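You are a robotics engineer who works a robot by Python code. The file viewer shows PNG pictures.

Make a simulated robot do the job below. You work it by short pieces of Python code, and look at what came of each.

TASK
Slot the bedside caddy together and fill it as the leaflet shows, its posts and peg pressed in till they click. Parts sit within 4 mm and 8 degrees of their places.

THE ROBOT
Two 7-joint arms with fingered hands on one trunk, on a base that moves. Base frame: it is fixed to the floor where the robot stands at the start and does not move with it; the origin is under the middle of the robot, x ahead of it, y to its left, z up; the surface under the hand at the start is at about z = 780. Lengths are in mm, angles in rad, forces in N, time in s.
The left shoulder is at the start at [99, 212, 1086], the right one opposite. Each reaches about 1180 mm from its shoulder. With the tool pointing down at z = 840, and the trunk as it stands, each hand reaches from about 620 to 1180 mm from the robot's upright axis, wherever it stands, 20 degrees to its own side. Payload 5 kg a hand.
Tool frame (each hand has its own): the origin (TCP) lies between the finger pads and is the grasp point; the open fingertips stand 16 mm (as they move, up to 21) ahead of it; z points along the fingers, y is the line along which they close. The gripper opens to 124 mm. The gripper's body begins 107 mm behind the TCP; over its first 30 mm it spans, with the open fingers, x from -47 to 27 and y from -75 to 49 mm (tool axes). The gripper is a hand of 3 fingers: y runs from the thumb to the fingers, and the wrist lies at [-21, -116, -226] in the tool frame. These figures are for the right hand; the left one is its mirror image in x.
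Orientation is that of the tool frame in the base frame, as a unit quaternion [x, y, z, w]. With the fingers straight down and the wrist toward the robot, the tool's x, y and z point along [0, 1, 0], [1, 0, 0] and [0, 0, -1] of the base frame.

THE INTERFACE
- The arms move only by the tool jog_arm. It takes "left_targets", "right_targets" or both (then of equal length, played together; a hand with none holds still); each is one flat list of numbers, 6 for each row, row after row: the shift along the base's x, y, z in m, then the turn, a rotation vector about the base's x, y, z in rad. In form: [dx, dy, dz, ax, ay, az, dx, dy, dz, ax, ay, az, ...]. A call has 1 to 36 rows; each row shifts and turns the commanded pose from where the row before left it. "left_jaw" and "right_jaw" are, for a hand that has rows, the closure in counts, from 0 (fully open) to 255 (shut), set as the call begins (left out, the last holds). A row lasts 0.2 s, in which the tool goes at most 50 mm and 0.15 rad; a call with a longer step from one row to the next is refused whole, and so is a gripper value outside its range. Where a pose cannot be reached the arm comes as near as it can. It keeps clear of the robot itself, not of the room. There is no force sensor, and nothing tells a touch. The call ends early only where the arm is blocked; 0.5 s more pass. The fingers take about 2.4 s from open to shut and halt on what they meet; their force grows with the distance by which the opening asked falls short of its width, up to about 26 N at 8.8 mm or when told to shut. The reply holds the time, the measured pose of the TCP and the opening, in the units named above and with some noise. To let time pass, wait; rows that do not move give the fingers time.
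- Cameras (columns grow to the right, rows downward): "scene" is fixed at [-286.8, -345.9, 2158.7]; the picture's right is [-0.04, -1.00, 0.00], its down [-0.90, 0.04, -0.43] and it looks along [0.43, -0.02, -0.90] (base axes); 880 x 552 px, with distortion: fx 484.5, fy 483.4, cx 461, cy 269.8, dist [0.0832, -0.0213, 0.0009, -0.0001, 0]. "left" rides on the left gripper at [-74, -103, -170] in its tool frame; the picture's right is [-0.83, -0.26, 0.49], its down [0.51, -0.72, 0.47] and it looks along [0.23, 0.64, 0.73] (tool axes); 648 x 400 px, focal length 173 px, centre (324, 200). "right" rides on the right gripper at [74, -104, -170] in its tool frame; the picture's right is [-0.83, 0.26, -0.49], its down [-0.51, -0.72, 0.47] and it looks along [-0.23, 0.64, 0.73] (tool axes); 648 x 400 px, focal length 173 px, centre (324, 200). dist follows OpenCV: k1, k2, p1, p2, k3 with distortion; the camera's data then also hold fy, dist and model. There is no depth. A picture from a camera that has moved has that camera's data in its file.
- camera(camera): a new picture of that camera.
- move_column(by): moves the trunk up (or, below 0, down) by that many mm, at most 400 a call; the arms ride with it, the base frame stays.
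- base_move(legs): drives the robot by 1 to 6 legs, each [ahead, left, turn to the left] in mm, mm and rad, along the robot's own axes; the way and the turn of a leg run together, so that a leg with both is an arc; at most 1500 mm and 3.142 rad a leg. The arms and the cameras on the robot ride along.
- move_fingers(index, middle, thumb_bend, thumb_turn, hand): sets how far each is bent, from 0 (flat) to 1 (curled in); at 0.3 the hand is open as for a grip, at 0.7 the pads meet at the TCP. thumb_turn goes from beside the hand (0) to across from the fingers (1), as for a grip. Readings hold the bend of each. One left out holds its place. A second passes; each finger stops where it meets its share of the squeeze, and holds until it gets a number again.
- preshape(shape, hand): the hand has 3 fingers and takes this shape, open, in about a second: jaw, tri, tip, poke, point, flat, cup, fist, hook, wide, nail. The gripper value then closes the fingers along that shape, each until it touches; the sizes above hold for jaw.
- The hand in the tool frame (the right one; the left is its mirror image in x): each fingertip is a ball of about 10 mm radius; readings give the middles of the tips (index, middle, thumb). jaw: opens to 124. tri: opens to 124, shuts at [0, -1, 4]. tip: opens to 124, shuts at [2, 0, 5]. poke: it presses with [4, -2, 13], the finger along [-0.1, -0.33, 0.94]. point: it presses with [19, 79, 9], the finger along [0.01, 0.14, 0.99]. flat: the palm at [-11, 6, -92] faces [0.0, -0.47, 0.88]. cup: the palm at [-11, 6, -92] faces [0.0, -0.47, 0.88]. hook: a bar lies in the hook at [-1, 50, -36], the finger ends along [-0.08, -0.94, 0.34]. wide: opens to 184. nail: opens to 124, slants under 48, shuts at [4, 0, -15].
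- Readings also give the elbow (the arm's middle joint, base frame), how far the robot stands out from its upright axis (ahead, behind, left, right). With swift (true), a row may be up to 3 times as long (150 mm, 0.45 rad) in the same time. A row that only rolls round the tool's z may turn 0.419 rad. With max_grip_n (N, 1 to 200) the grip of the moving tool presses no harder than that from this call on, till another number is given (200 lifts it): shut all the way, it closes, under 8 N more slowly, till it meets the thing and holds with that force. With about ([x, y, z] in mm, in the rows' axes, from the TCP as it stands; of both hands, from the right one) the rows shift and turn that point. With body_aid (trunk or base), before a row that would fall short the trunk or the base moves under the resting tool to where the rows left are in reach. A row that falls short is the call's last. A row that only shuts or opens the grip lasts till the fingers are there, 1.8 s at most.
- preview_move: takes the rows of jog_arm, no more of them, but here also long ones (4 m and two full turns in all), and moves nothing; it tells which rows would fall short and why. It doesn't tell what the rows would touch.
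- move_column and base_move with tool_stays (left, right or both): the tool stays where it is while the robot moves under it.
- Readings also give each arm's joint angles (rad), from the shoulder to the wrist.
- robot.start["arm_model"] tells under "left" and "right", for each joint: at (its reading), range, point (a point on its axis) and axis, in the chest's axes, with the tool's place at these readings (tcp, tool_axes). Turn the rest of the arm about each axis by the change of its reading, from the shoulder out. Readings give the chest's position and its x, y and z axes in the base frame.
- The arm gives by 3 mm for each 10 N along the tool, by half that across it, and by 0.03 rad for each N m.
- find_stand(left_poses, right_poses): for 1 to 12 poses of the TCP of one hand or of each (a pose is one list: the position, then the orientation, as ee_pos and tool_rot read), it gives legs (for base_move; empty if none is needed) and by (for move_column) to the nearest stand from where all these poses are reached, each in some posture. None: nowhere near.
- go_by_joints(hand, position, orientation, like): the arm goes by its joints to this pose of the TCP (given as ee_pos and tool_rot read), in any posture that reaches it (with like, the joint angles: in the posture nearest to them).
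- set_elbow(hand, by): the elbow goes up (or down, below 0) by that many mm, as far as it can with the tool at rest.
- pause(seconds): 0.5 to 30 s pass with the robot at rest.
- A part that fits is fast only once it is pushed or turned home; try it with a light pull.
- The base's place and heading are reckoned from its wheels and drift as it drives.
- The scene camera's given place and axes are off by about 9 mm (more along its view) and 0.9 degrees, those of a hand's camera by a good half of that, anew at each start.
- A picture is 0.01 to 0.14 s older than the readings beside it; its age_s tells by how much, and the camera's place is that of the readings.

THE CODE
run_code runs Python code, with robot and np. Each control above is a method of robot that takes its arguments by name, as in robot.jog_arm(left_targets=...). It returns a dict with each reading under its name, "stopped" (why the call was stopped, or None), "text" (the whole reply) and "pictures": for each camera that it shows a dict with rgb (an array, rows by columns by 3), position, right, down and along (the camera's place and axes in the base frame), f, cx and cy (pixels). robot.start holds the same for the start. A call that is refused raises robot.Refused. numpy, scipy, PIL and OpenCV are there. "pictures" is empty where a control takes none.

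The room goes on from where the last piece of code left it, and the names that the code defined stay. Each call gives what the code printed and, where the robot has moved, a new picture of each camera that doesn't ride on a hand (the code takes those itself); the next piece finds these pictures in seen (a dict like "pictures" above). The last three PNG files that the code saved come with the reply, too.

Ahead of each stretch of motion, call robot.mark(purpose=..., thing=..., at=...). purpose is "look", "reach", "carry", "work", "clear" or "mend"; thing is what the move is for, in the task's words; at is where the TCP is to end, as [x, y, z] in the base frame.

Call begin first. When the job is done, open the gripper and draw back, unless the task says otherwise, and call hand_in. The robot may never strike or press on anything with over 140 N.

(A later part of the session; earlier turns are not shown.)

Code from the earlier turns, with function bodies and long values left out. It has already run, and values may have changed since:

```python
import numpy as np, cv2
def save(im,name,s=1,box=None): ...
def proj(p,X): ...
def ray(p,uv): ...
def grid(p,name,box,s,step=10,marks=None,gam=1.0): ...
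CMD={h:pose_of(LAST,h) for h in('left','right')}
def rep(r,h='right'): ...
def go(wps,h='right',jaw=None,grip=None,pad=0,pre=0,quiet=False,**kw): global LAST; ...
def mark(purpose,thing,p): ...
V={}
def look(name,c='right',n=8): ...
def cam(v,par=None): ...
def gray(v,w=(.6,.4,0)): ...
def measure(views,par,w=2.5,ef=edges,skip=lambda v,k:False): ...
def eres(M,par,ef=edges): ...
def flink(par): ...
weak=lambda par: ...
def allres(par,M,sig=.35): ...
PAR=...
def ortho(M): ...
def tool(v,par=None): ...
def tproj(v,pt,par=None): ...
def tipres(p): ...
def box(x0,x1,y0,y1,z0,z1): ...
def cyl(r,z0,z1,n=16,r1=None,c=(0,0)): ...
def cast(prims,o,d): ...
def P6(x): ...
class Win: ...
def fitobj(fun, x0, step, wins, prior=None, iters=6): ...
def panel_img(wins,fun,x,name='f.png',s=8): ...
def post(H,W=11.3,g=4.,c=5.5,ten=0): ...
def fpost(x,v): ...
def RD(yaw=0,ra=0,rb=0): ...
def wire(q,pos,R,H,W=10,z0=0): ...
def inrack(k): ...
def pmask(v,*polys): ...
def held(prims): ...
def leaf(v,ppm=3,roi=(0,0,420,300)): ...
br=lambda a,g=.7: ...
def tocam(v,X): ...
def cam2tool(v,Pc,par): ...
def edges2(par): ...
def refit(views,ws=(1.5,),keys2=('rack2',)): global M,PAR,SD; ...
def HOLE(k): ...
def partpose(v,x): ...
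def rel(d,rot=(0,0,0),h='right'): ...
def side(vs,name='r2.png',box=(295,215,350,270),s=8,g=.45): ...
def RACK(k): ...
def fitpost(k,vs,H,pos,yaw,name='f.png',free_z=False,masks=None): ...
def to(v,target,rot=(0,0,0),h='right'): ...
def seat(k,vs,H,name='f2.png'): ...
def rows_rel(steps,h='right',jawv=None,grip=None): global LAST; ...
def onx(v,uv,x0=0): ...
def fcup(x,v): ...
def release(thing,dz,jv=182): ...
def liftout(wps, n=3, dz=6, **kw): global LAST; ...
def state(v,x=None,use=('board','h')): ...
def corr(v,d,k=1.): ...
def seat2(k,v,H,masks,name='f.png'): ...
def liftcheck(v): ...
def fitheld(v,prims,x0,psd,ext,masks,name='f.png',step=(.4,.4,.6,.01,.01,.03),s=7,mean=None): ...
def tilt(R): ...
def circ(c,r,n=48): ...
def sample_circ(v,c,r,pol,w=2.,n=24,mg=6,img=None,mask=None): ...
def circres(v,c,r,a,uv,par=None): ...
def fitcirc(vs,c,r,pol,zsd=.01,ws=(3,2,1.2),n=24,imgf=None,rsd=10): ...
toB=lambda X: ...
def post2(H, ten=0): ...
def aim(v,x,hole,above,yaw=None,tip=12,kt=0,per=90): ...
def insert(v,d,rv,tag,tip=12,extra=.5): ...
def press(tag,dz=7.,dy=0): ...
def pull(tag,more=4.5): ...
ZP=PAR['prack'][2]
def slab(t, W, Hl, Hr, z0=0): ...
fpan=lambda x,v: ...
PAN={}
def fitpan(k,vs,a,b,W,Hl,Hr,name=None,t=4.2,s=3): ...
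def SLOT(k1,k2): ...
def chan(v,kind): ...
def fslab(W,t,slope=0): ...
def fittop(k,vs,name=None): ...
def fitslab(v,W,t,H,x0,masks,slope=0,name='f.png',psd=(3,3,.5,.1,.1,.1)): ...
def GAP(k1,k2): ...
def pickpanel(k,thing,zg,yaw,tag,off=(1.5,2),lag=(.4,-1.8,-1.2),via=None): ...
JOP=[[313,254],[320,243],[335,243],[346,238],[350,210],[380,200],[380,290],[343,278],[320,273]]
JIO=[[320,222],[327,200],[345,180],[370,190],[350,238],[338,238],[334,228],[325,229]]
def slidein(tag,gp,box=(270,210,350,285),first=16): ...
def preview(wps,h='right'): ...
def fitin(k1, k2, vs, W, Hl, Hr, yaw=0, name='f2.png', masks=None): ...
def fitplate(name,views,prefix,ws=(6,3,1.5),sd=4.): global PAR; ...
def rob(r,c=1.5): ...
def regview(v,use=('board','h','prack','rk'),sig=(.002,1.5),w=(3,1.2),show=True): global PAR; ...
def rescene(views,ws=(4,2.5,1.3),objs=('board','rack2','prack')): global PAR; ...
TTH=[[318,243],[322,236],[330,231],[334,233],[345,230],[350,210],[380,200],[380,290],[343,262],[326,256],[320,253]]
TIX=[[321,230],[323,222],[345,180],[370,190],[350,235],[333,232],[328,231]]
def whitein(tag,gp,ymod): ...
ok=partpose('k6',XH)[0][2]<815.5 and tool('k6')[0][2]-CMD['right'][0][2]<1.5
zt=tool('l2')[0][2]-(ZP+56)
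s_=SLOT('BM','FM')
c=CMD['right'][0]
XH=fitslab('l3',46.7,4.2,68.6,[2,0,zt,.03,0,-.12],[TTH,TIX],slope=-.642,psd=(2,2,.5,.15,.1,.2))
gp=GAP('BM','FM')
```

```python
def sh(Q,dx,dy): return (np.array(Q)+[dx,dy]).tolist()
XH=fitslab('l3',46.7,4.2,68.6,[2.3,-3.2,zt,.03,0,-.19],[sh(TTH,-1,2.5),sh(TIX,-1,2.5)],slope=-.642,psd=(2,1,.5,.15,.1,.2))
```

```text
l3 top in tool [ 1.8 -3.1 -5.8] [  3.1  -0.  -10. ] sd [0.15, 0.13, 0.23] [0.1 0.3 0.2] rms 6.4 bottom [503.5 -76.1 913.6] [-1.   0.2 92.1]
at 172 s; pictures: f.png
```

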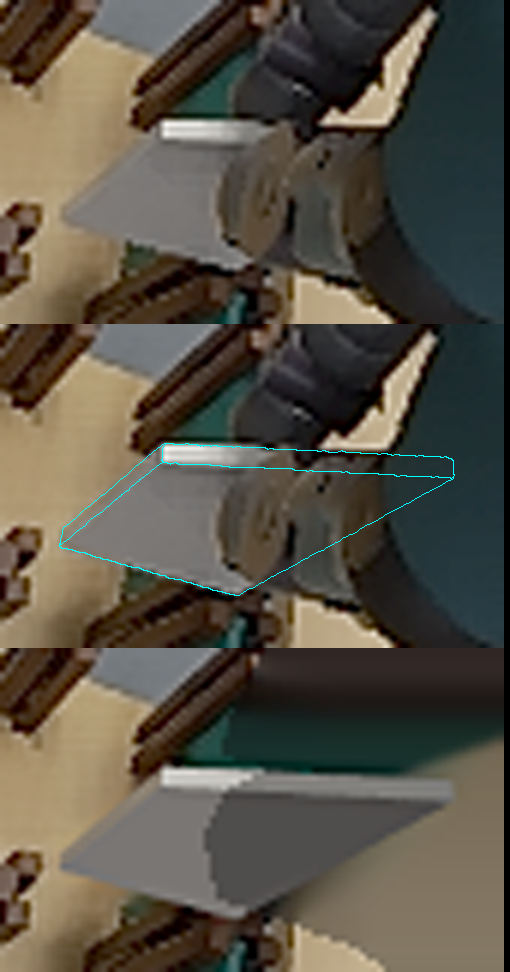

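```python
d,rv=whitein('l3',gp,np.pi/2)
```

```text
aim [2.08, 3.44, -6.25] turn [ 0.9 -0.2 -2.5] tilt [-1.   0.2]
t=173.4 stop=None pos [508.3 -71.4 971.4] dev [-0.1 -2.  -1.3] rot dev [-0.06, 0.24, -0.21] open 0.0 tips [[3.7, 6.0, 6.2], [-13.3, -2.5, -70.7], [-0.1, -12.6, 4.1]]
l3a view corr [0.07, -0.1, 0.08] [0.84, 2.53, 0.33] n 183 res 0.18
l3a tool [508.56, -68.97, 970.44] lag [0.15, 0.36, -2.31] rot [ 2.3 -2.1 79.6] part [506.07, -72.28, 907.53]
aim [0.61, 0.79, -4.26] turn [-0.  0.  0.] tilt [-0.2  0.1]
t=175.2 stop=None pos [508.8 -71.5 941.1] dev [-0.3 -2.8 -1.4] rot dev [-0.08, 0.13, -0.24] open 0.0 tips [[3.7, 6.0, 6.2], [-13.3, -2.5, -70.7], [-0.1, -12.6, 4.1]]
l3b tool [509.93, -68.17, 941.28] lag [0.9, 0.46, -1.21] rot [ 2.3 -2.1 79.5] part [507.46, -71.46, 878.37]
aim [-0.78, -0.03, -5.1] turn [-0.   0.   0.1] tilt [-0.2  0.1]
at 175 s; pictures: scene, r2.png
```

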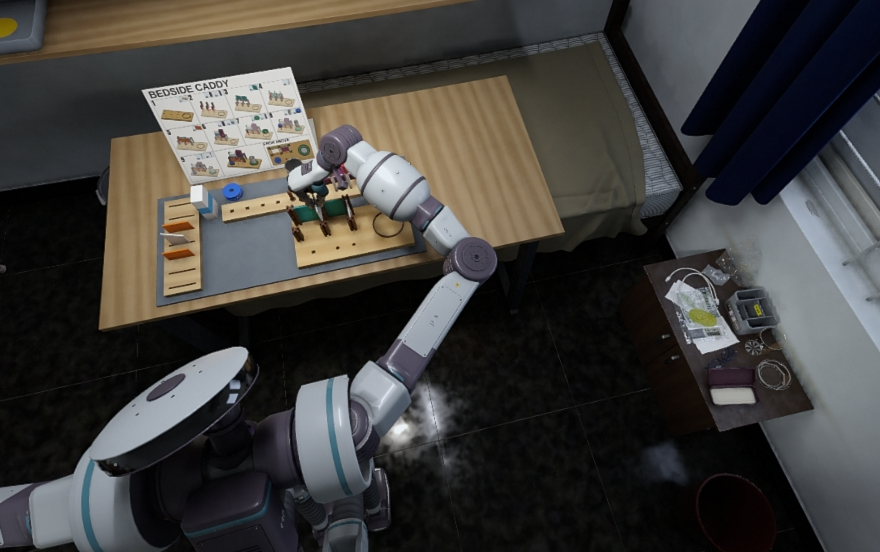

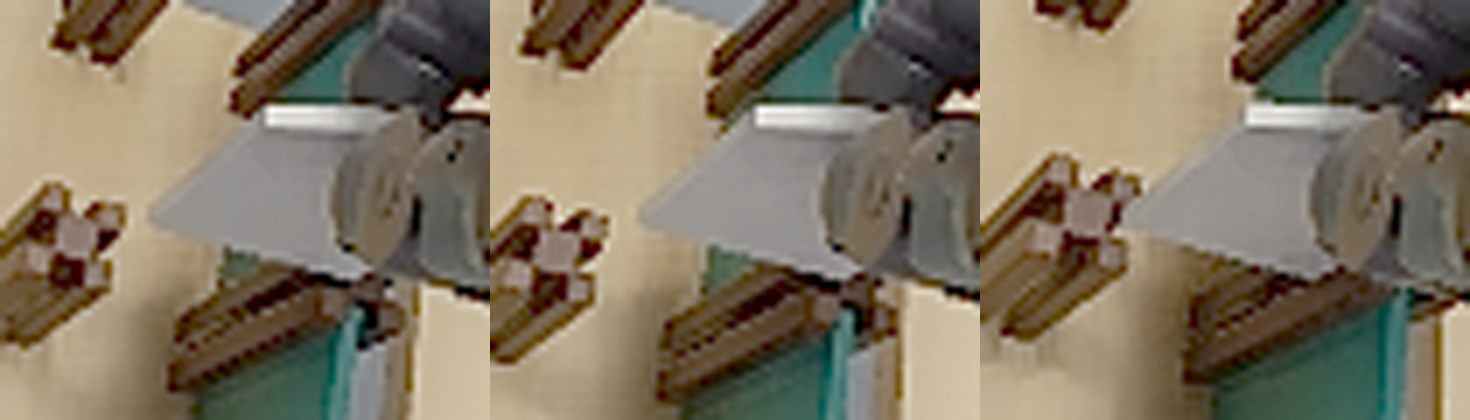

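```python
mark('work','white side panel',SLOT('BM','FM')+[2,3,63])
r=rows_rel([[-.4,0,-1.5],[0,0,-2.7],[0,0,-2.7],[0,0,-4],[0,0,-5]]); state('l4',use=('board','h','prack','rk'))
def shift(v0,v1,box=(303,229,322,246)):
    a,b=[cv2.resize(V[v]['rgb'][box[1]-4:box[3]+4,box[0]-4:box[2]+4,2].astype(np.float32),None,fx=4,fy=4,interpolation=cv2.INTER_CUBIC) for v in(v0,v1)]
    m=cv2.matchTemplate(b,a[16:-16,16:-16],cv2.TM_CCOEFF_NORMED); _,s,_,l=cv2.minMaxLoc(m); d=(np.array(l)-16)/4; print('shift in hand',d.tolist(),round(s,2)); return np.abs(d).max()
if shift('l3b','l4')<=.75:
    dz=partpose('l4',XH)[0][2]-PAR['board'][2]+.4
    r=go([rel([-.3,0,-6]),rel([-.5,0,-dz])],vmax=14,acc=6,vend=4,pad=1); state('l5',use=('board','h','prack','rk')); side(['l3b','l4','l5'],box=(272,220,342,280),s=7)
```

```text
t=176.8 stop=None pos [507.7 -71.9 925.5] dev [-1.  -3.2 -1.1] rot dev [-0.06, 0.24, -0.24] open 0.0 tips [[3.7, 6.0, 6.2], [-13.3, -2.5, -70.7], [-0.1, -12.6, 4.1]]
l4 view corr [0.01, -0.07, -0.07] [-0.45, 3.57, -0.19] n 194 res 0.16
l4 tool [509.44, -68.23, 925.55] lag [0.82, 0.4, -1.03] rot [ 2.3 -2.1 79.6] part [507.01, -71.51, 862.64]
shift in hand [0.0, -0.25] 0.92
t=178.5 stop=None pos [508.4 -71.1 878.1] dev [ 0.3 -2.5  1.1] rot dev [0.03, 0.11, -0.24] open 0.0 tips [[3.7, 6.0, 6.2], [-13.3, -2.5, -70.7], [0.6, -12.8, 4.2]]
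l5 view corr [0.07, -0.11, -0.02] [0.53, 2.97, 0.2] n 190 res 0.19
l5 tool [508.95, -67.75, 877.27] lag [0.83, 0.88, 0.26] rot [ 2.2 -2.2 79.6] part [506.56, -71.04, 814.36]
at 179 s; pictures: scene, r2.png
```

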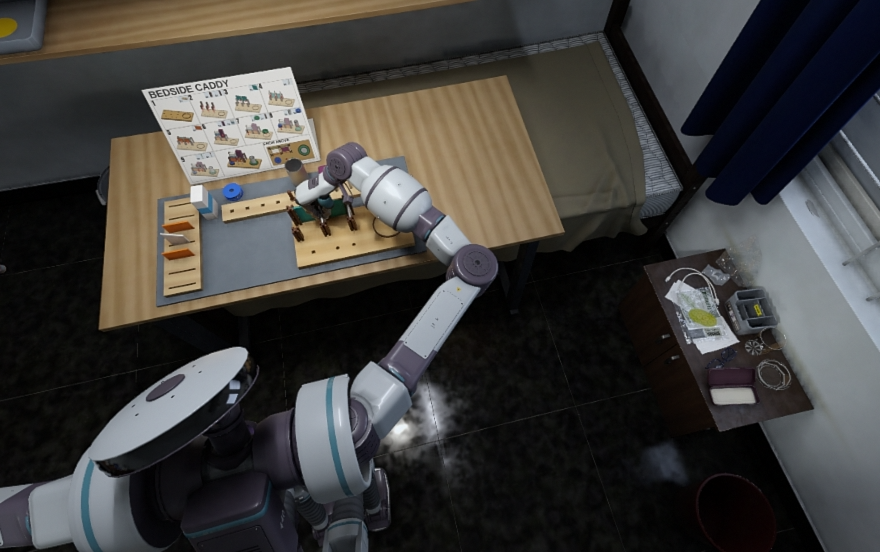

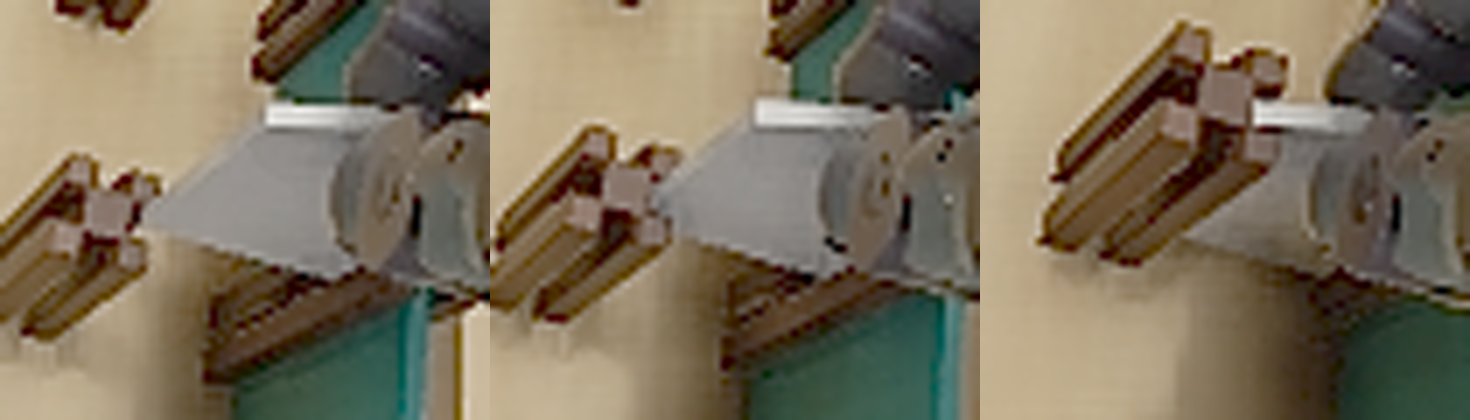

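```python
release('white side panel',0,205); PAN['w2'][0]=549.
e=pickpanel('w2','white side panel',860,-7,'m1',off=(.5,-2),lag=(1.1,-3,-1.2),via=[([520,80,950],RD(45))]); save(V['m1'],'r.png',2)
a=fitslab('m1',46.7,4.2,56,[2,-.5,-5.4,0,0,-.11],[JOP,JIO],slope=.642,psd=(3,3,1,.03,.03,.03))
preview([([548,355,975],RD(-7)),([520,150,985],RD(-55)),([507,10,985],RD(-101)),([507,10,878],RD(-101))])
```

```text
t=180.6 stop=None pos [508.4 -71.4 874.1] dev [ 0.2 -2.8 -2.9] rot dev [-0.08, 0.13, -0.24] open 25.3 tips [[1.2, 22.5, 5.3], [-12.7, -3.6, -57.5], [-0.4, -23.0, 2.8]]
t=185.0 stop=None pos [549.4 353.6 859.3] dev [ 1.  -2.8 -1.9] rot dev [0.12, 0.23, 0.12] open 25.0 tips [[1.2, 22.5, 5.3], [-12.7, -3.6, -57.5], [-0.4, -23.0, 2.8]]
m1 tool [549.3, 353.46, 859.29] lag [0.9, -2.87, -1.91] rot [ 0.1  0.1 -6.9] part [542.64, 355.86, 796.65]
[ 0.2 -0.1  0.7]
m1 top in tool [ 1.8 -0.4 -5.3] [-1.1 -0.8 -4.3] sd [0.36, 0.54, 0.76] [0.5 0.5 0.9] rms 5.2 bottom [550.1 354.5 808.6] [-0.8 -0.9 -2.6]
every row is in reach
right fingertips at the last pose, as now bent (base frame): [[498.0, 86.0, 872.0], [482.0, 112.0, 934.0], [495.0, 131.0, 874.0]]
at 185 s; pictures: scene, r.png, f.png
```

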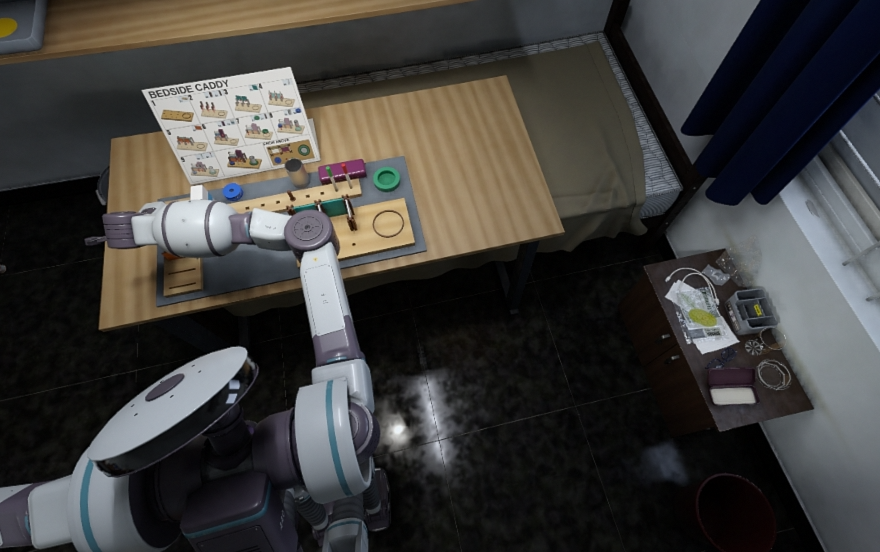

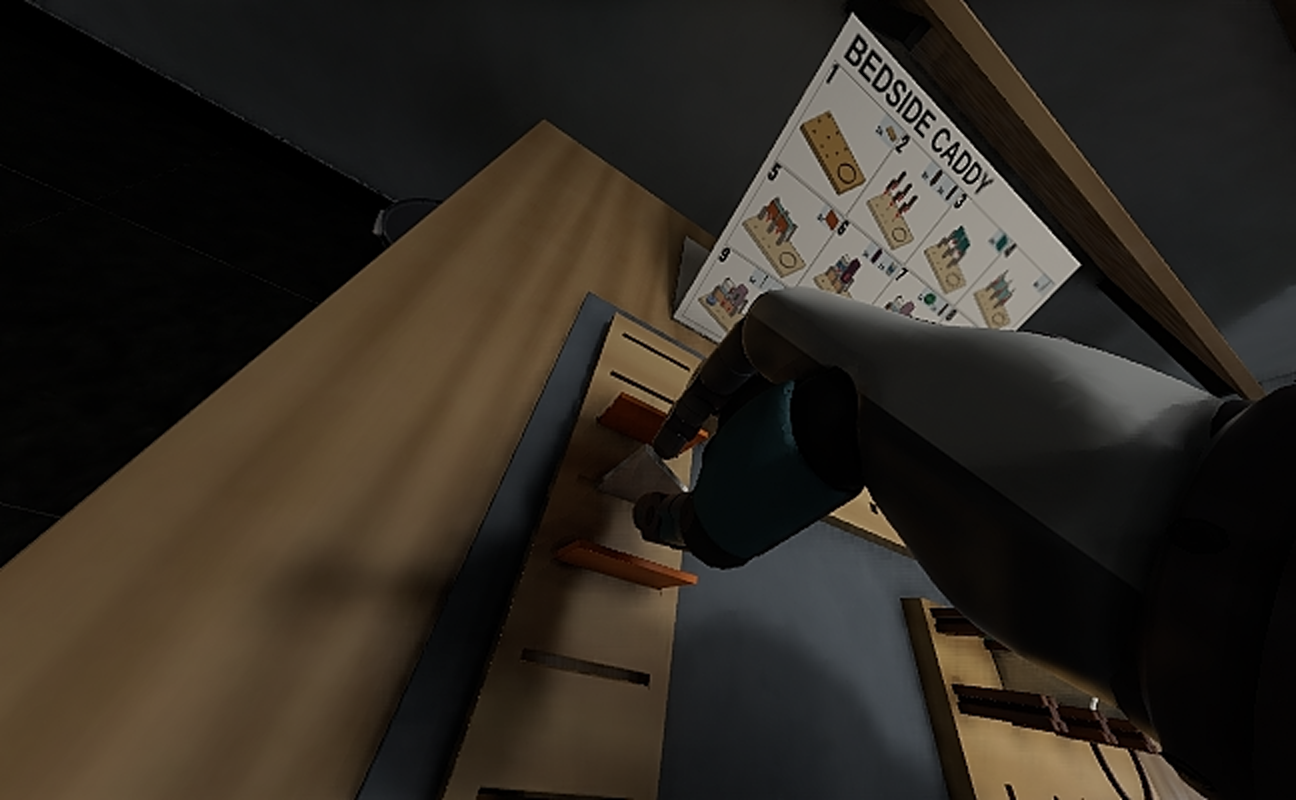

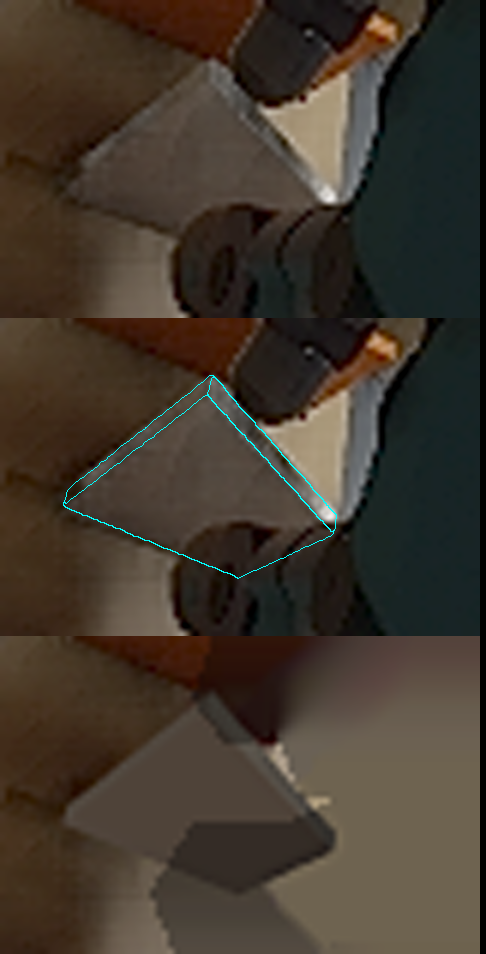

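```python
import inspect
names=[n for n,f in list(globals().items()) if inspect.isfunction(f)]
mark('reach','white side panel',CMD['right'][0])
rows_rel([[0,0,0]]*5,jawv=255,grip=6)
state('m2',use=('prack','rk','board','h')); zt=tool('m2')[0][2]-(ZP+56); print(zt)
side(['m1','m2','l2'],box=(280,205,350,285),s=6)
print(SLOT('BL','FL'),GAP('BL','FL'),GAP('BM','FM'))
```

```text
t=187.2 stop=None pos [549.4 353.6 859.7] dev [ 1.  -2.8 -1.5] rot dev [0.12, 0.23, -0.04] open 0.0 tips [[4.4, 5.5, 4.7], [-13.2, -4.4, -66.5], [0.0, -14.3, 4.3]]
m2 tool [549.28, 353.42, 859.65] lag [0.88, -2.91, -1.55] rot [ 0.1  0.1 -7. ] part [542.68, 355.82, 797.0]
-5.785958088622465
[506.8  10.4 813.5] [507.1  10.3 888.1] [506.7 -71.5 888. ]
at 187 s; pictures: scene, r2.png
```

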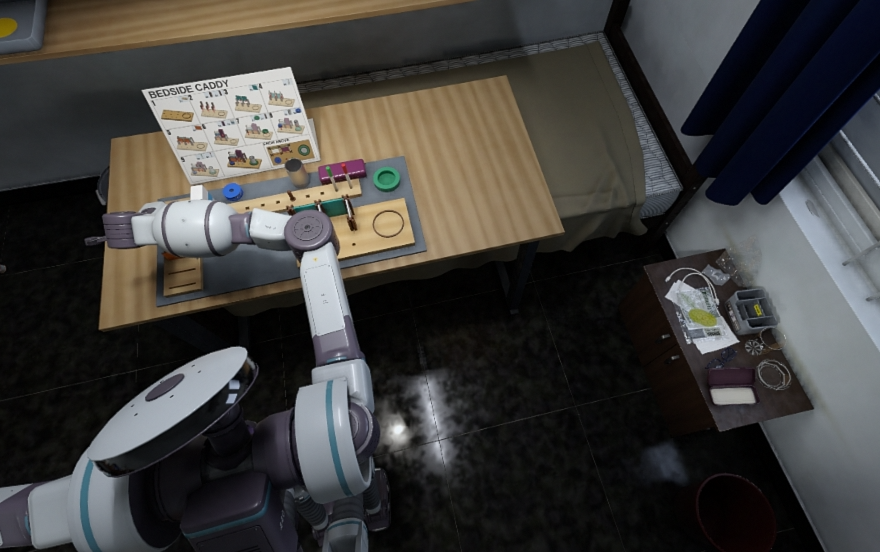

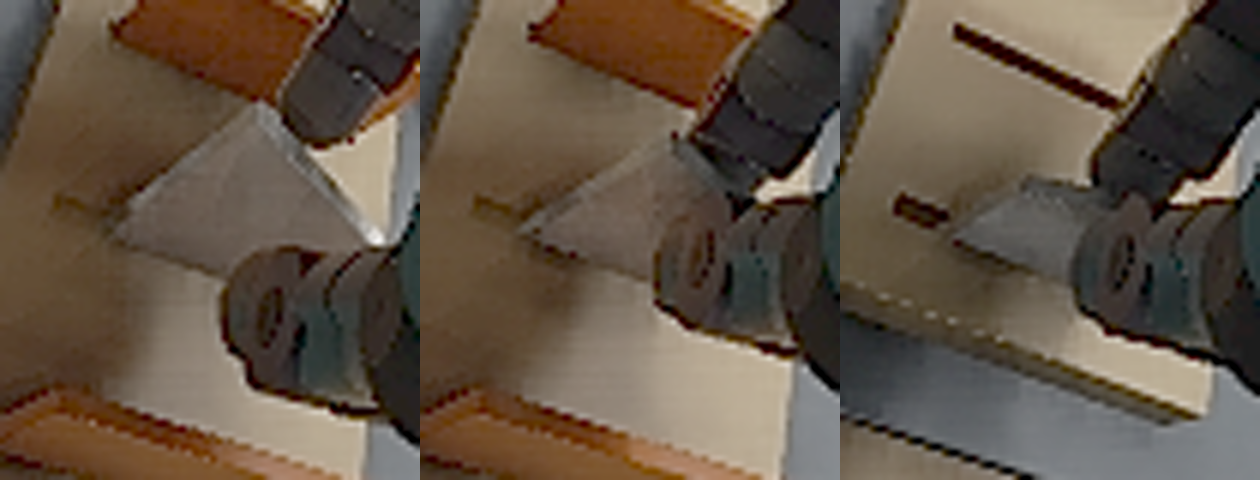

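```python
print(V['l2']['reading']['right_fingertips'],V['l3']['reading']['right_fingertips'],V['k4']['reading']['right_fingertips'])
print(TTH,TIX)
grid(V['m2'],'r1.png',(280,205,350,285),10,marks=[np.r_[TTH,TTH[:1]],np.r_[TIX,TIX[:1]]],gam=.5)
```

```text
[[4.4, 5.6, 5.4], [-12.9, -5.1, -59.2], [0.4, -15.1, 4.0]] [[3.7, 6.0, 6.2], [-13.3, -2.5, -70.7], [-0.1, -12.6, 4.1]] [[3.4, 10.1, 6.1], [-12.5, -3.4, -70.9], [0.3, -9.8, 4.4]]
[[318, 243], [322, 236], [330, 231], [334, 233], [345, 230], [350, 210], [380, 200], [380, 290], [343, 262], [326, 256], [320, 253]] [[321, 230], [323, 222], [345, 180], [370, 190], [350, 235], [333, 232], [328, 231]]
at 187 s; pictures: r1.png
```

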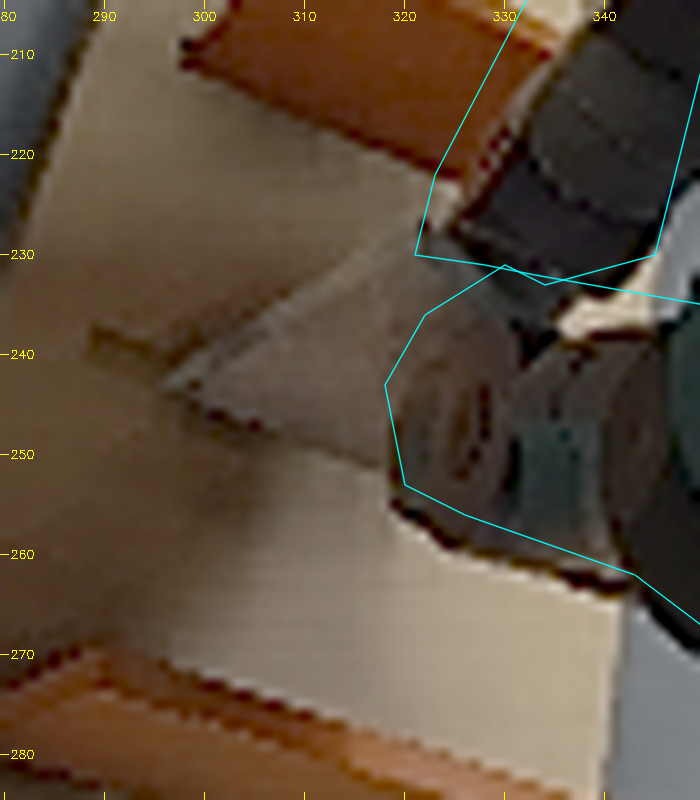

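```python
mark('carry','white side panel',[505,8,877])
c=CMD['right'][0]
liftout([[c[0],c[1],955],([520,170,985],RD(-55)),([504,7,980],RD(-98.5))],blend=30,vend=8)
state('m3',use=('board','h','rk','prack'))
grid(V['m3'],'r1.png',(270,195,360,295),9,marks=[np.r_[TTH,TTH[:1]],np.r_[TIX,TIX[:1]]],gam=.5)
```

```text
t=191.7 stop=None pos [504.8   5.7 979.1] dev [ 0.8 -1.3 -0.9] rot dev [0.34, -0.06, -0.14] open 0.0 tips [[4.4, 6.3, 6.2], [-12.8, -3.0, -70.7], [1.1, -12.8, 3.2]]
m3 tool [502.76, 6.68, 979.58] lag [-1.24, -0.32, -0.42] rot [  0.2   0.4 -98.8] part [505.09, 13.58, 916.96]
at 192 s; pictures: scene, r1.png
```

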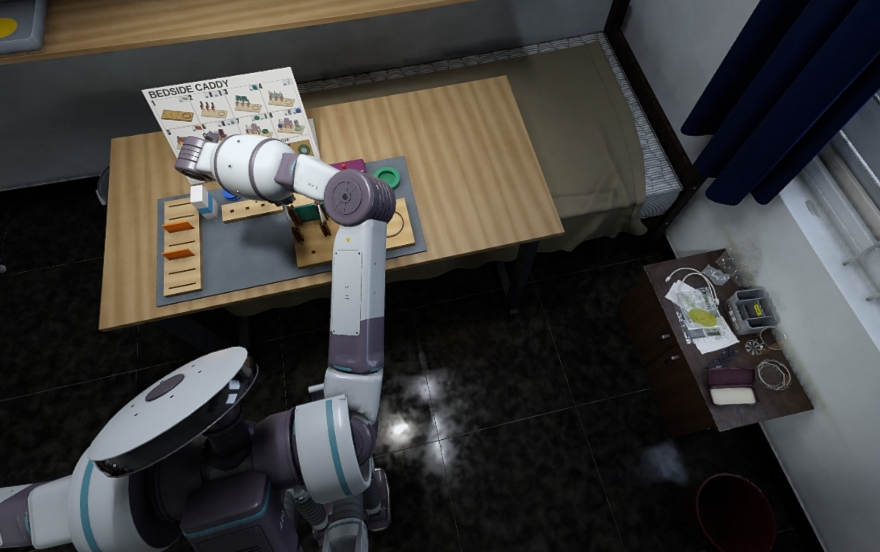

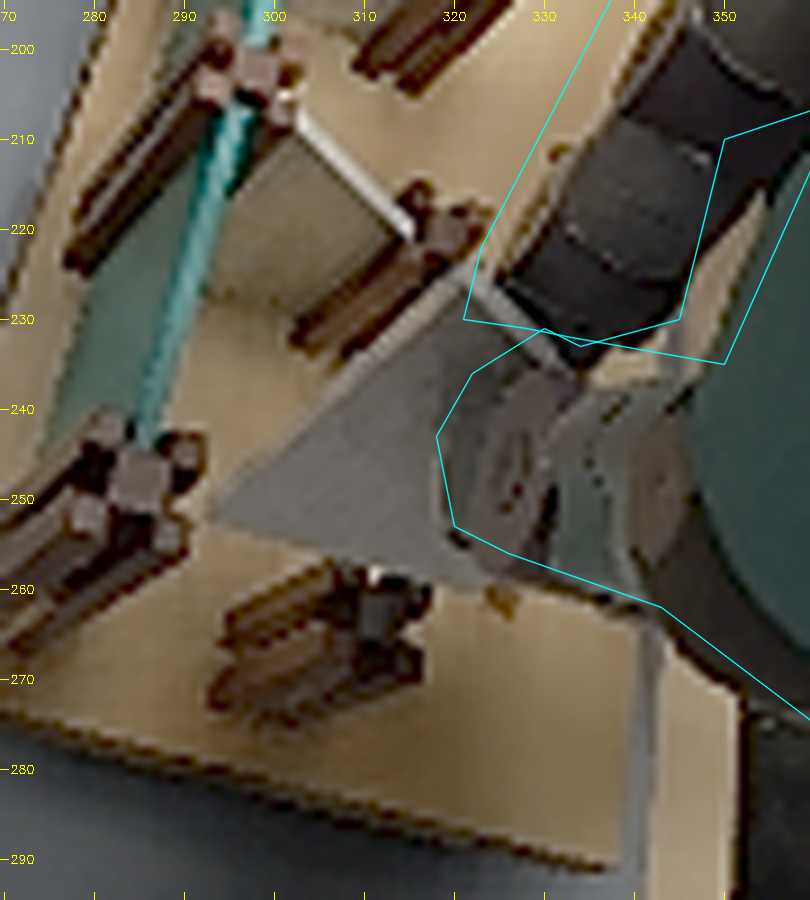

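```python
XH=fitslab('m3',46.7,4.2,68.6,[2,-3.3,zt,.03,0,-.14],[TTH,sh(TIX,1,0)],slope=.642,psd=(2,1,.5,.15,.1,.2))
print(XH,partpose('m3',XH))
```

```text
m3 top in tool [ 2.5 -2.9 -5.9] [ 4.4 -0.5 -9.2] sd [0.18, 0.34, 0.39] [0.3 0.3 0.6] rms 6.8 bottom [505.3  14.9 917.1] [  4.8   0.3 -89.6]
[ 1.5 -8.1 62.5  0.1 -0.  -0.2] (array([505.3,  14.9, 917.1]), array([[ 0. ,  1. ,  0. ],
       [-1. ,  0. , -0.1],
       [-0.1, -0. ,  1. ]]))
at 192 s; pictures: f.png
```

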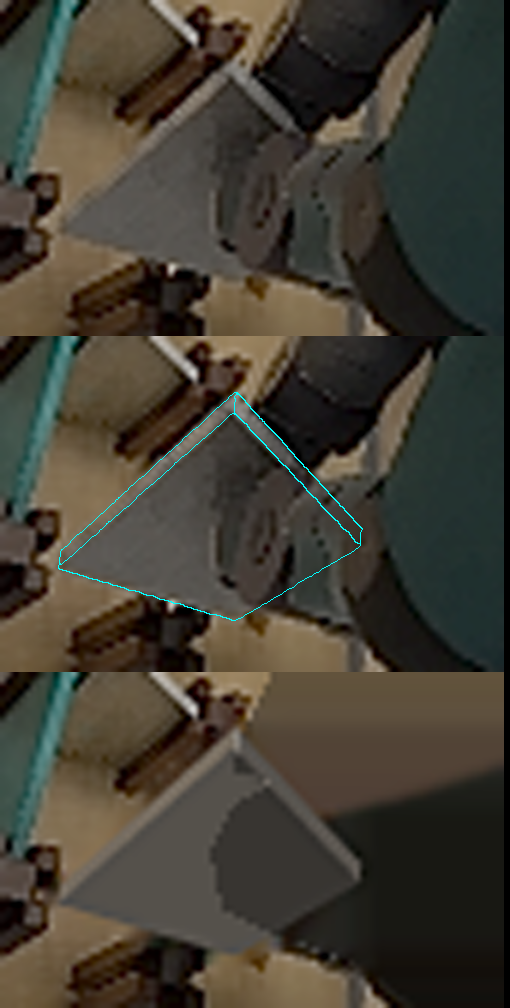

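```python
gp=GAP('BL','FL'); gp[2]=PAR['board'][2]+89.8
out=whitein('m3',gp,np.pi/2); print(out)
```

```text
aim [0.39, 0.2, -9.41] turn [-4.4 -0.3 -0.7] tilt [4.8 0.3]
t=192.8 stop=None pos [503.6   4.8 971.3] dev [-0.8 -2.4  0.7] rot dev [0.02, 0.11, 0.15] open 0.0 tips [[4.4, 6.3, 6.2], [-12.8, -3.0, -70.7], [1.1, -12.8, 3.2]]
m3a tool [501.57, 6.89, 970.64] lag [-2.82, -0.31, 0.05] rot [ -3.1  -3.7 -99.2] part [504.4, 10.0, 907.72]
aim [2.67, 0.31, -4.45] turn [ 0.   0.  -0.3] tilt [0.2 0.1]
t=194.7 stop=None pos [506.1   4.3 938.9] dev [-1.  -3.2 -1.2] rot dev [0.02, 0.09, -0.14] open 0.0 tips [[4.4, 6.3, 6.2], [-12.8, -3.0, -70.7], [1.1, -12.8, 3.2]]
m3b tool [504.4, 5.84, 938.74] lag [-2.67, -1.63, -1.4] rot [ -3.2  -3.7 -99.7] part [507.16, 8.87, 875.82]
aim [-0.05, 1.42, -2.55] turn [0.  0.  0.2] tilt [0.1 0.2]
(array([-0.1,  1.4, -2.5]), array([0. , 0. , 0.2]))
at 195 s; pictures: scene, r2.png
```

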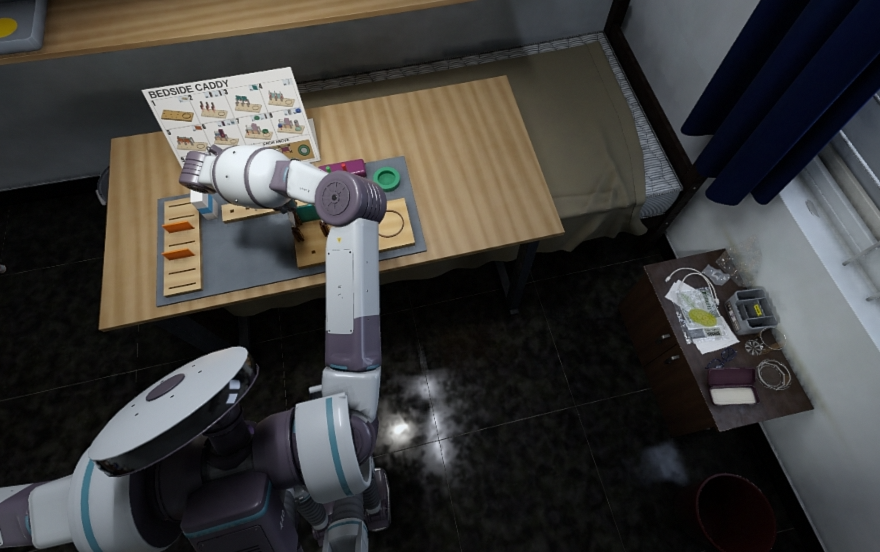

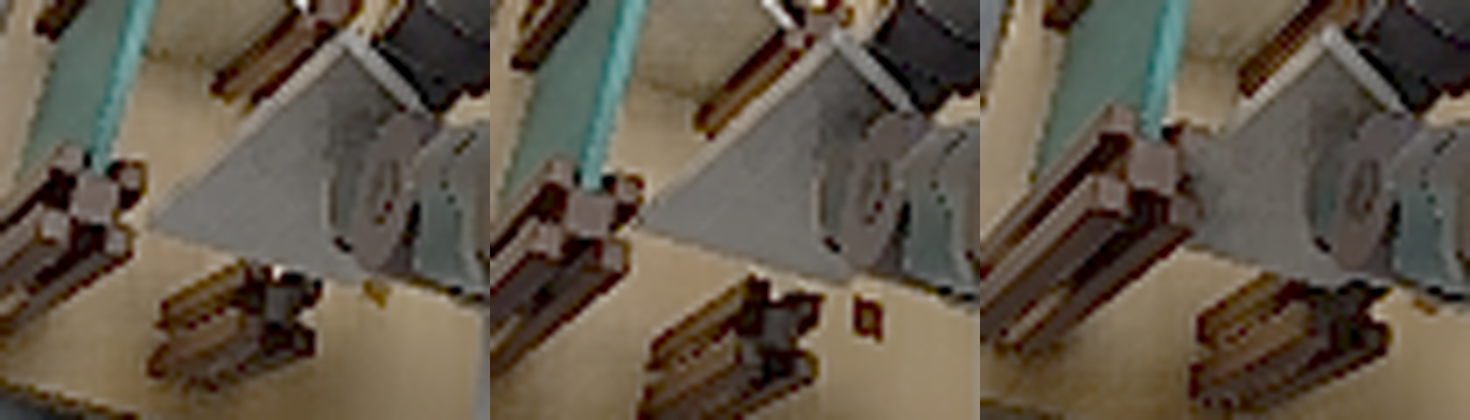

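```python
rows_rel([[0,1.3,-.5,0,0,.2],[0,0,-1.5],[0,0,-2],[0,0,-3],[0,0,-4],[0,0,-5]]); state('m4',use=('board','h','prack','rk'))
side(['m3b','m4'],box=(272,220,342,285),s=8); print(shift('m3b','m4'))
```

```text
t=196.4 stop=None pos [507.7   6.2 923.7] dev [ 0.7 -2.6 -0.4] rot dev [-0.09, 0.11, -0.34] open 0.0 tips [[4.4, 6.3, 6.2], [-12.8, -3.0, -70.7], [1.1, -12.8, 3.2]]
m4 tool [504.85, 8.05, 923.64] lag [-2.21, -0.72, -0.5] rot [ -3.2  -3.8 -99.7] part [507.64, 11.05, 860.71]
shift in hand [4.0, -4.0] 0.64
4.0
at 196 s; pictures: scene, r2.png
```

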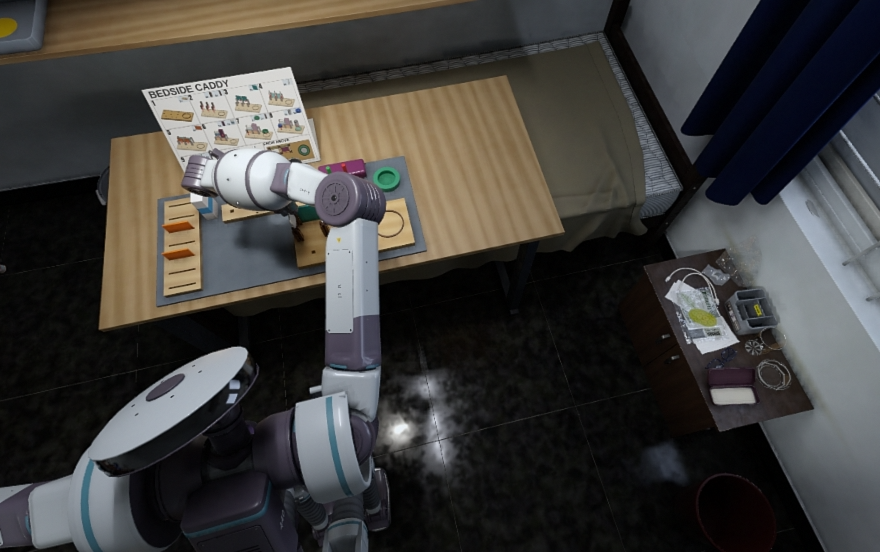

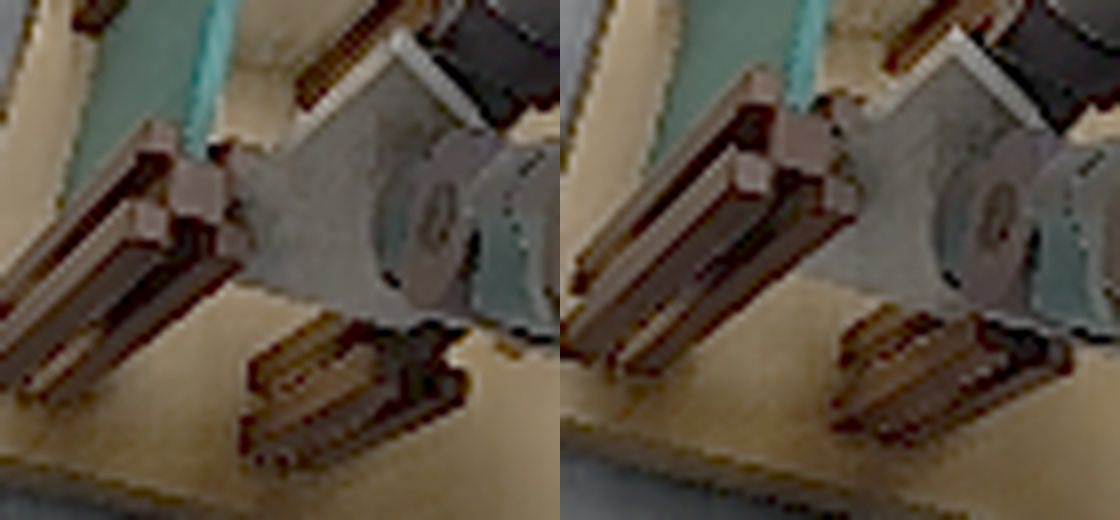

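```python
r=go([rel([-.4,-.6,-47.4])],vmax=12,acc=5,vend=3,pad=1); state('m5',use=('board','h','prack','rk'))
side(['m4','m5'],box=(262,200,352,285),s=7)
x=fitslab('m5',46.7,4.2,68.6,[2.5,-2.9,-5.9,.077,-.009,-.16],[TTH,sh(TIX,1,0)],slope=.642,psd=(2,1,2,.05,.05,.05),name=None)
```

```text
t=198.1 stop=None pos [506.    4.8 878.2] dev [-0.6 -3.4  1.5] rot dev [-0.11, -0.0, -0.34] open 0.0 tips [[4.7, 6.4, 5.3], [-12.8, -3.0, -70.7], [1.1, -12.8, 3.2]]
m5 tool [503.81, 6.91, 877.96] lag [-2.85, -1.26, 1.22] rot [ -3.2  -3.8 -99.7] part [506.69, 9.87, 815.04]
m5 top in tool [ 3.4 -3.6 -4.3] [  3.6  -0.8 -11.2] sd [0.56, 0.65, 1.14] [0.8 0.8 1.4] rms 6.7 bottom [507.2   9.4 813.4] [ -0.7   0.5 -88.6]
at 198 s; pictures: scene, r2.png
```

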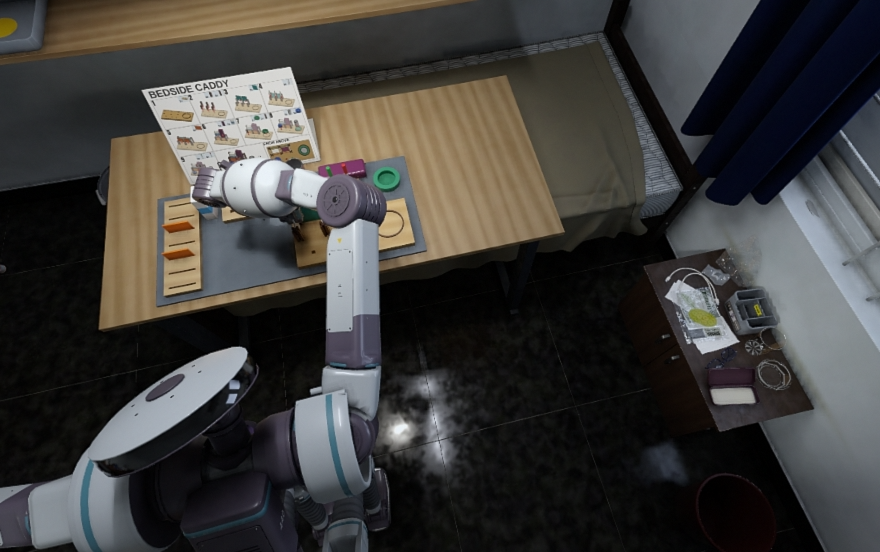

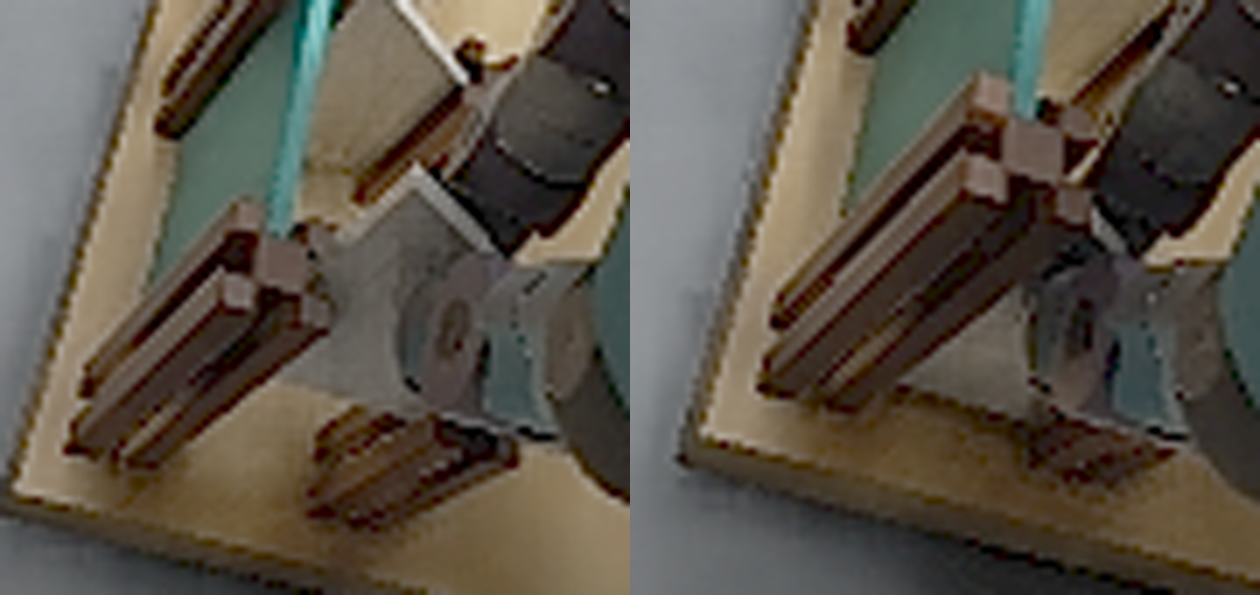

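```python
release('white side panel',0,205)
c=CMD['right'][0]
r=go([[c[0],c[1],925],([505,50,965],RD(-85))],blend=20)
r=robot.preshape(shape='jaw',hand='right'); LAST=r; rep(r)
look('n0'); regview('n0')
g=np.array([PAN['o2'][0]+1.5,PAN['o2'][1]+2,845.]); lag=np.array([.6,-2.4,-1.4])
mark('reach','orange front panel',g)
r=go([([g[0],g[1]-15,940],RD(-.5)),[g[0]-lag[0],g[1]-lag[1],900],g-lag+[0,0,22]],jaw=205,blend=25,vend=9,pad=1)
state('n1',use=('prack','rk','board','h')); print(g-tool('n1')[0])
grid(V['n1'],'r1.png',(240,150,440,330),5,gam=.5)
save(br(V['n0']['rgb']),'r2.png',4,(200,130,420,330))
```

```text
t=199.9 stop=None pos [506.5   4.8 875.5] dev [-0.1 -3.4 -1.2] rot dev [-0.09, 0.13, 0.11] open 26.0 tips [[2.1, 22.0, 5.2], [-12.6, -5.0, -58.4], [-0.2, -24.7, 4.0]]
t=201.5 stop=None pos [504.   47.3 962.9] dev [-1.  -2.7 -2.1] rot dev [0.11, -0.12, 0.05] open 25.6 tips [[2.1, 22.0, 5.2], [-12.6, -5.1, -57.2], [-0.3, -23.1, 4.1]]
t=202.4 stop=None pos [504.1  47.4 962.8] dev [-0.9 -2.6 -2.2] rot dev [0.1, -0.24, -0.06] open 112.7 tips [[7.7, 66.7, 5.1], [-16.0, 63.1, 5.0], [-0.1, -70.5, 2.0]]
n0 view corr [0.13, 0.08, 0.01] [-2.06, 1.25, 1.64] n 210 res 0.06
t=207.7 stop=None pos [501.9 357.4 866.8] dev [ 0.4 -2.6 -1.6] rot dev [0.23, -0.11, -0.04] open 26.4 tips [[8.3, 22.0, 4.8], [-15.7, 22.7, 4.5], [0.4, -22.7, 2.8]]
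n1 tool [502.78, 356.18, 865.76] lag [1.24, -3.79, -2.64] rot [ 0.1 -0.1 -0.7] part [494.76, 357.83, 803.23]
[ -0.6   1.4 -20.8]
at 208 s; pictures: scene, r1.png, r2.png
```

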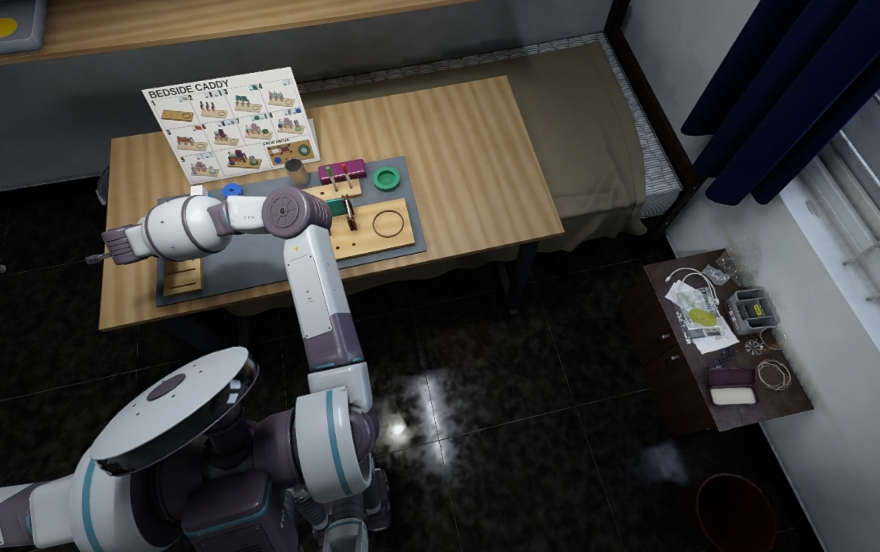

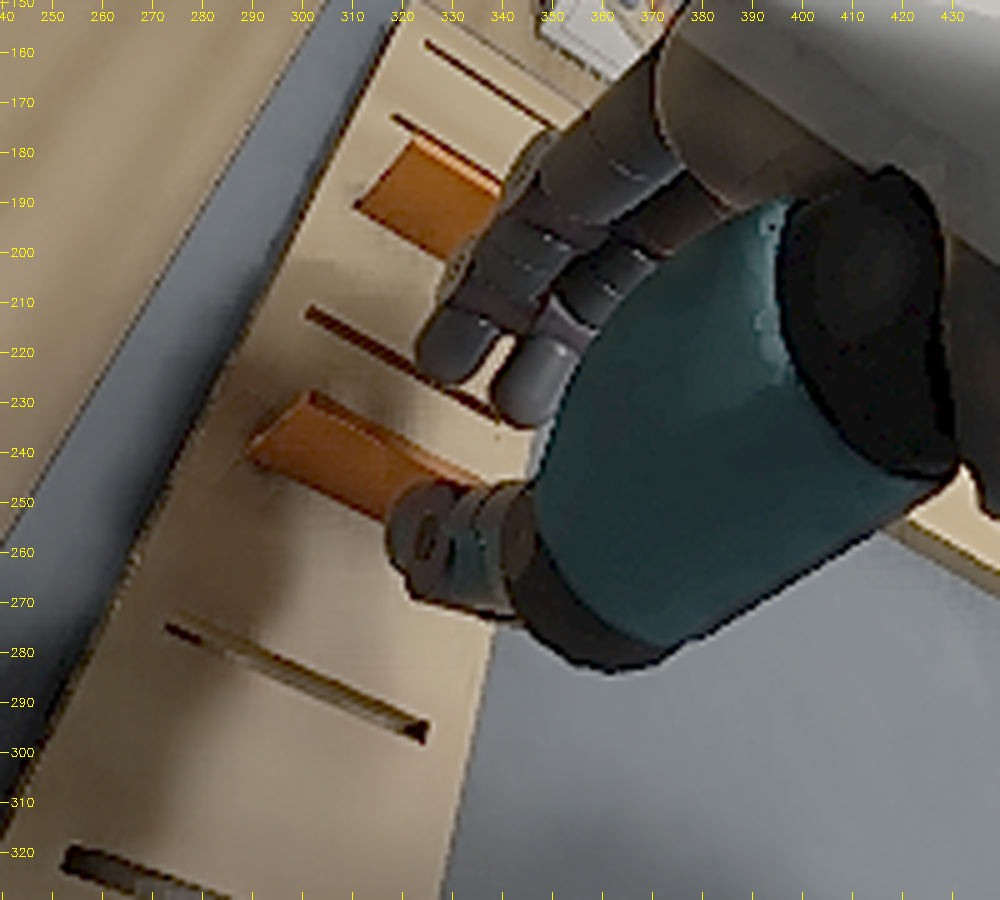

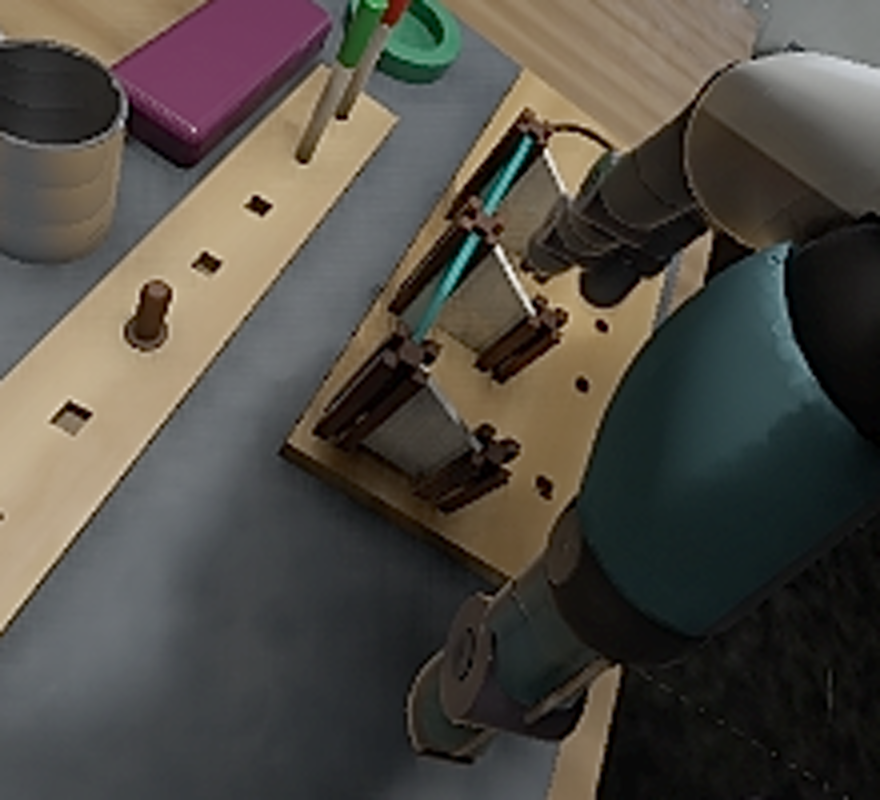

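```python
P_,Rt=tool('n1'); p=cam('n1')
def intool(v,uv,x):
    P_,Rt=tool(v); p=cam(v); d=Rt.T@ray(p,uv); c=Rt.T@(p['position']-P_); t=(x-c[0])/d[0]; return c+t*d
for uv in [(330,219),(331,205),(329,203),(333,200),(345,181),(349,176),(372,160)]:
    print(uv,intool('n1',uv,9),intool('n1',uv,18))
print(proj(p,P_+Rt@[8.3,22,4.8]))
for uv in [(325,258),(343,255),(360,283),(345,275),(420,255)]: print(uv,intool('n1',uv,0),intool('n1',uv,12))
```

```text
(330, 219) [ 9.  22.4  2. ] [ 18.    6.5 -19.8]
(331, 205) [ 9.  52.6 13.1] [ 18.   32.8 -10.2]
(329, 203) [ 9.  62.8 23.5] [18.  41.7 -1.1]
(333, 200) [ 9.  61.2 11.4] [ 18.   40.3 -11.7]
(345, 181) [  9.   83.5 -11.7] [ 18.   59.7 -31.8]
(349, 176) [  9.   86.9 -20.4] [ 18.   62.7 -39.4]
(372, 160) [  9.   72.4 -68.9] [ 18.   50.  -81.5]
[329.3 220.3]
(325, 258) [  0.  -25.    5.7] [ 12.  -36.5 -20.7]
(343, 255) [  0.  -30.8 -31.7] [ 12.  -41.4 -52.3]
(360, 283) [  0.  -59.5 -62.2] [ 12.  -65.7 -78.1]
(345, 275) [  0.  -50.8 -41.2] [ 12.  -58.4 -60.4]
(420, 255) [   0.   -50.5 -110.1] [  12.   -58.1 -118.7]
at 208 s; pictures: none, as the robot has not moved
```

```python
look('Ln1','left',12); pl=cam('Ln1'); P_,Rt=tool('n1')
L=lambda q:proj(pl,P_+np.array(q,float)@Rt.T)
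mk=[L([[15,y,z] for z in(20,-120)]) for y in(0,56)]+[L([[15,y,z] for y in(-60,90)]) for z in(0,-36,-72)]+[L([8.3,22,4.8]),L([0,-22.7,2.8])]
c=L([0,0,-40]).astype(int); print(c)
grid(V['Ln1'],'r1.png',(c[0]-50,c[1]-45,c[0]+50,c[1]+45),10,marks=mk,gam=.45)
for x in (22,26,30): print(x,intool('n1',(345,181),x),intool('n1',(331,203),x-6))
```

```text
[493 101]
22 [ 22.   49.1 -40.7] [16.  42.  -2.9]
26 [ 26.   38.6 -49.6] [ 20.   32.9 -13.3]
30 [ 30.   28.  -58.6] [ 24.   23.8 -23.8]
at 208 s; pictures: r1.png
```

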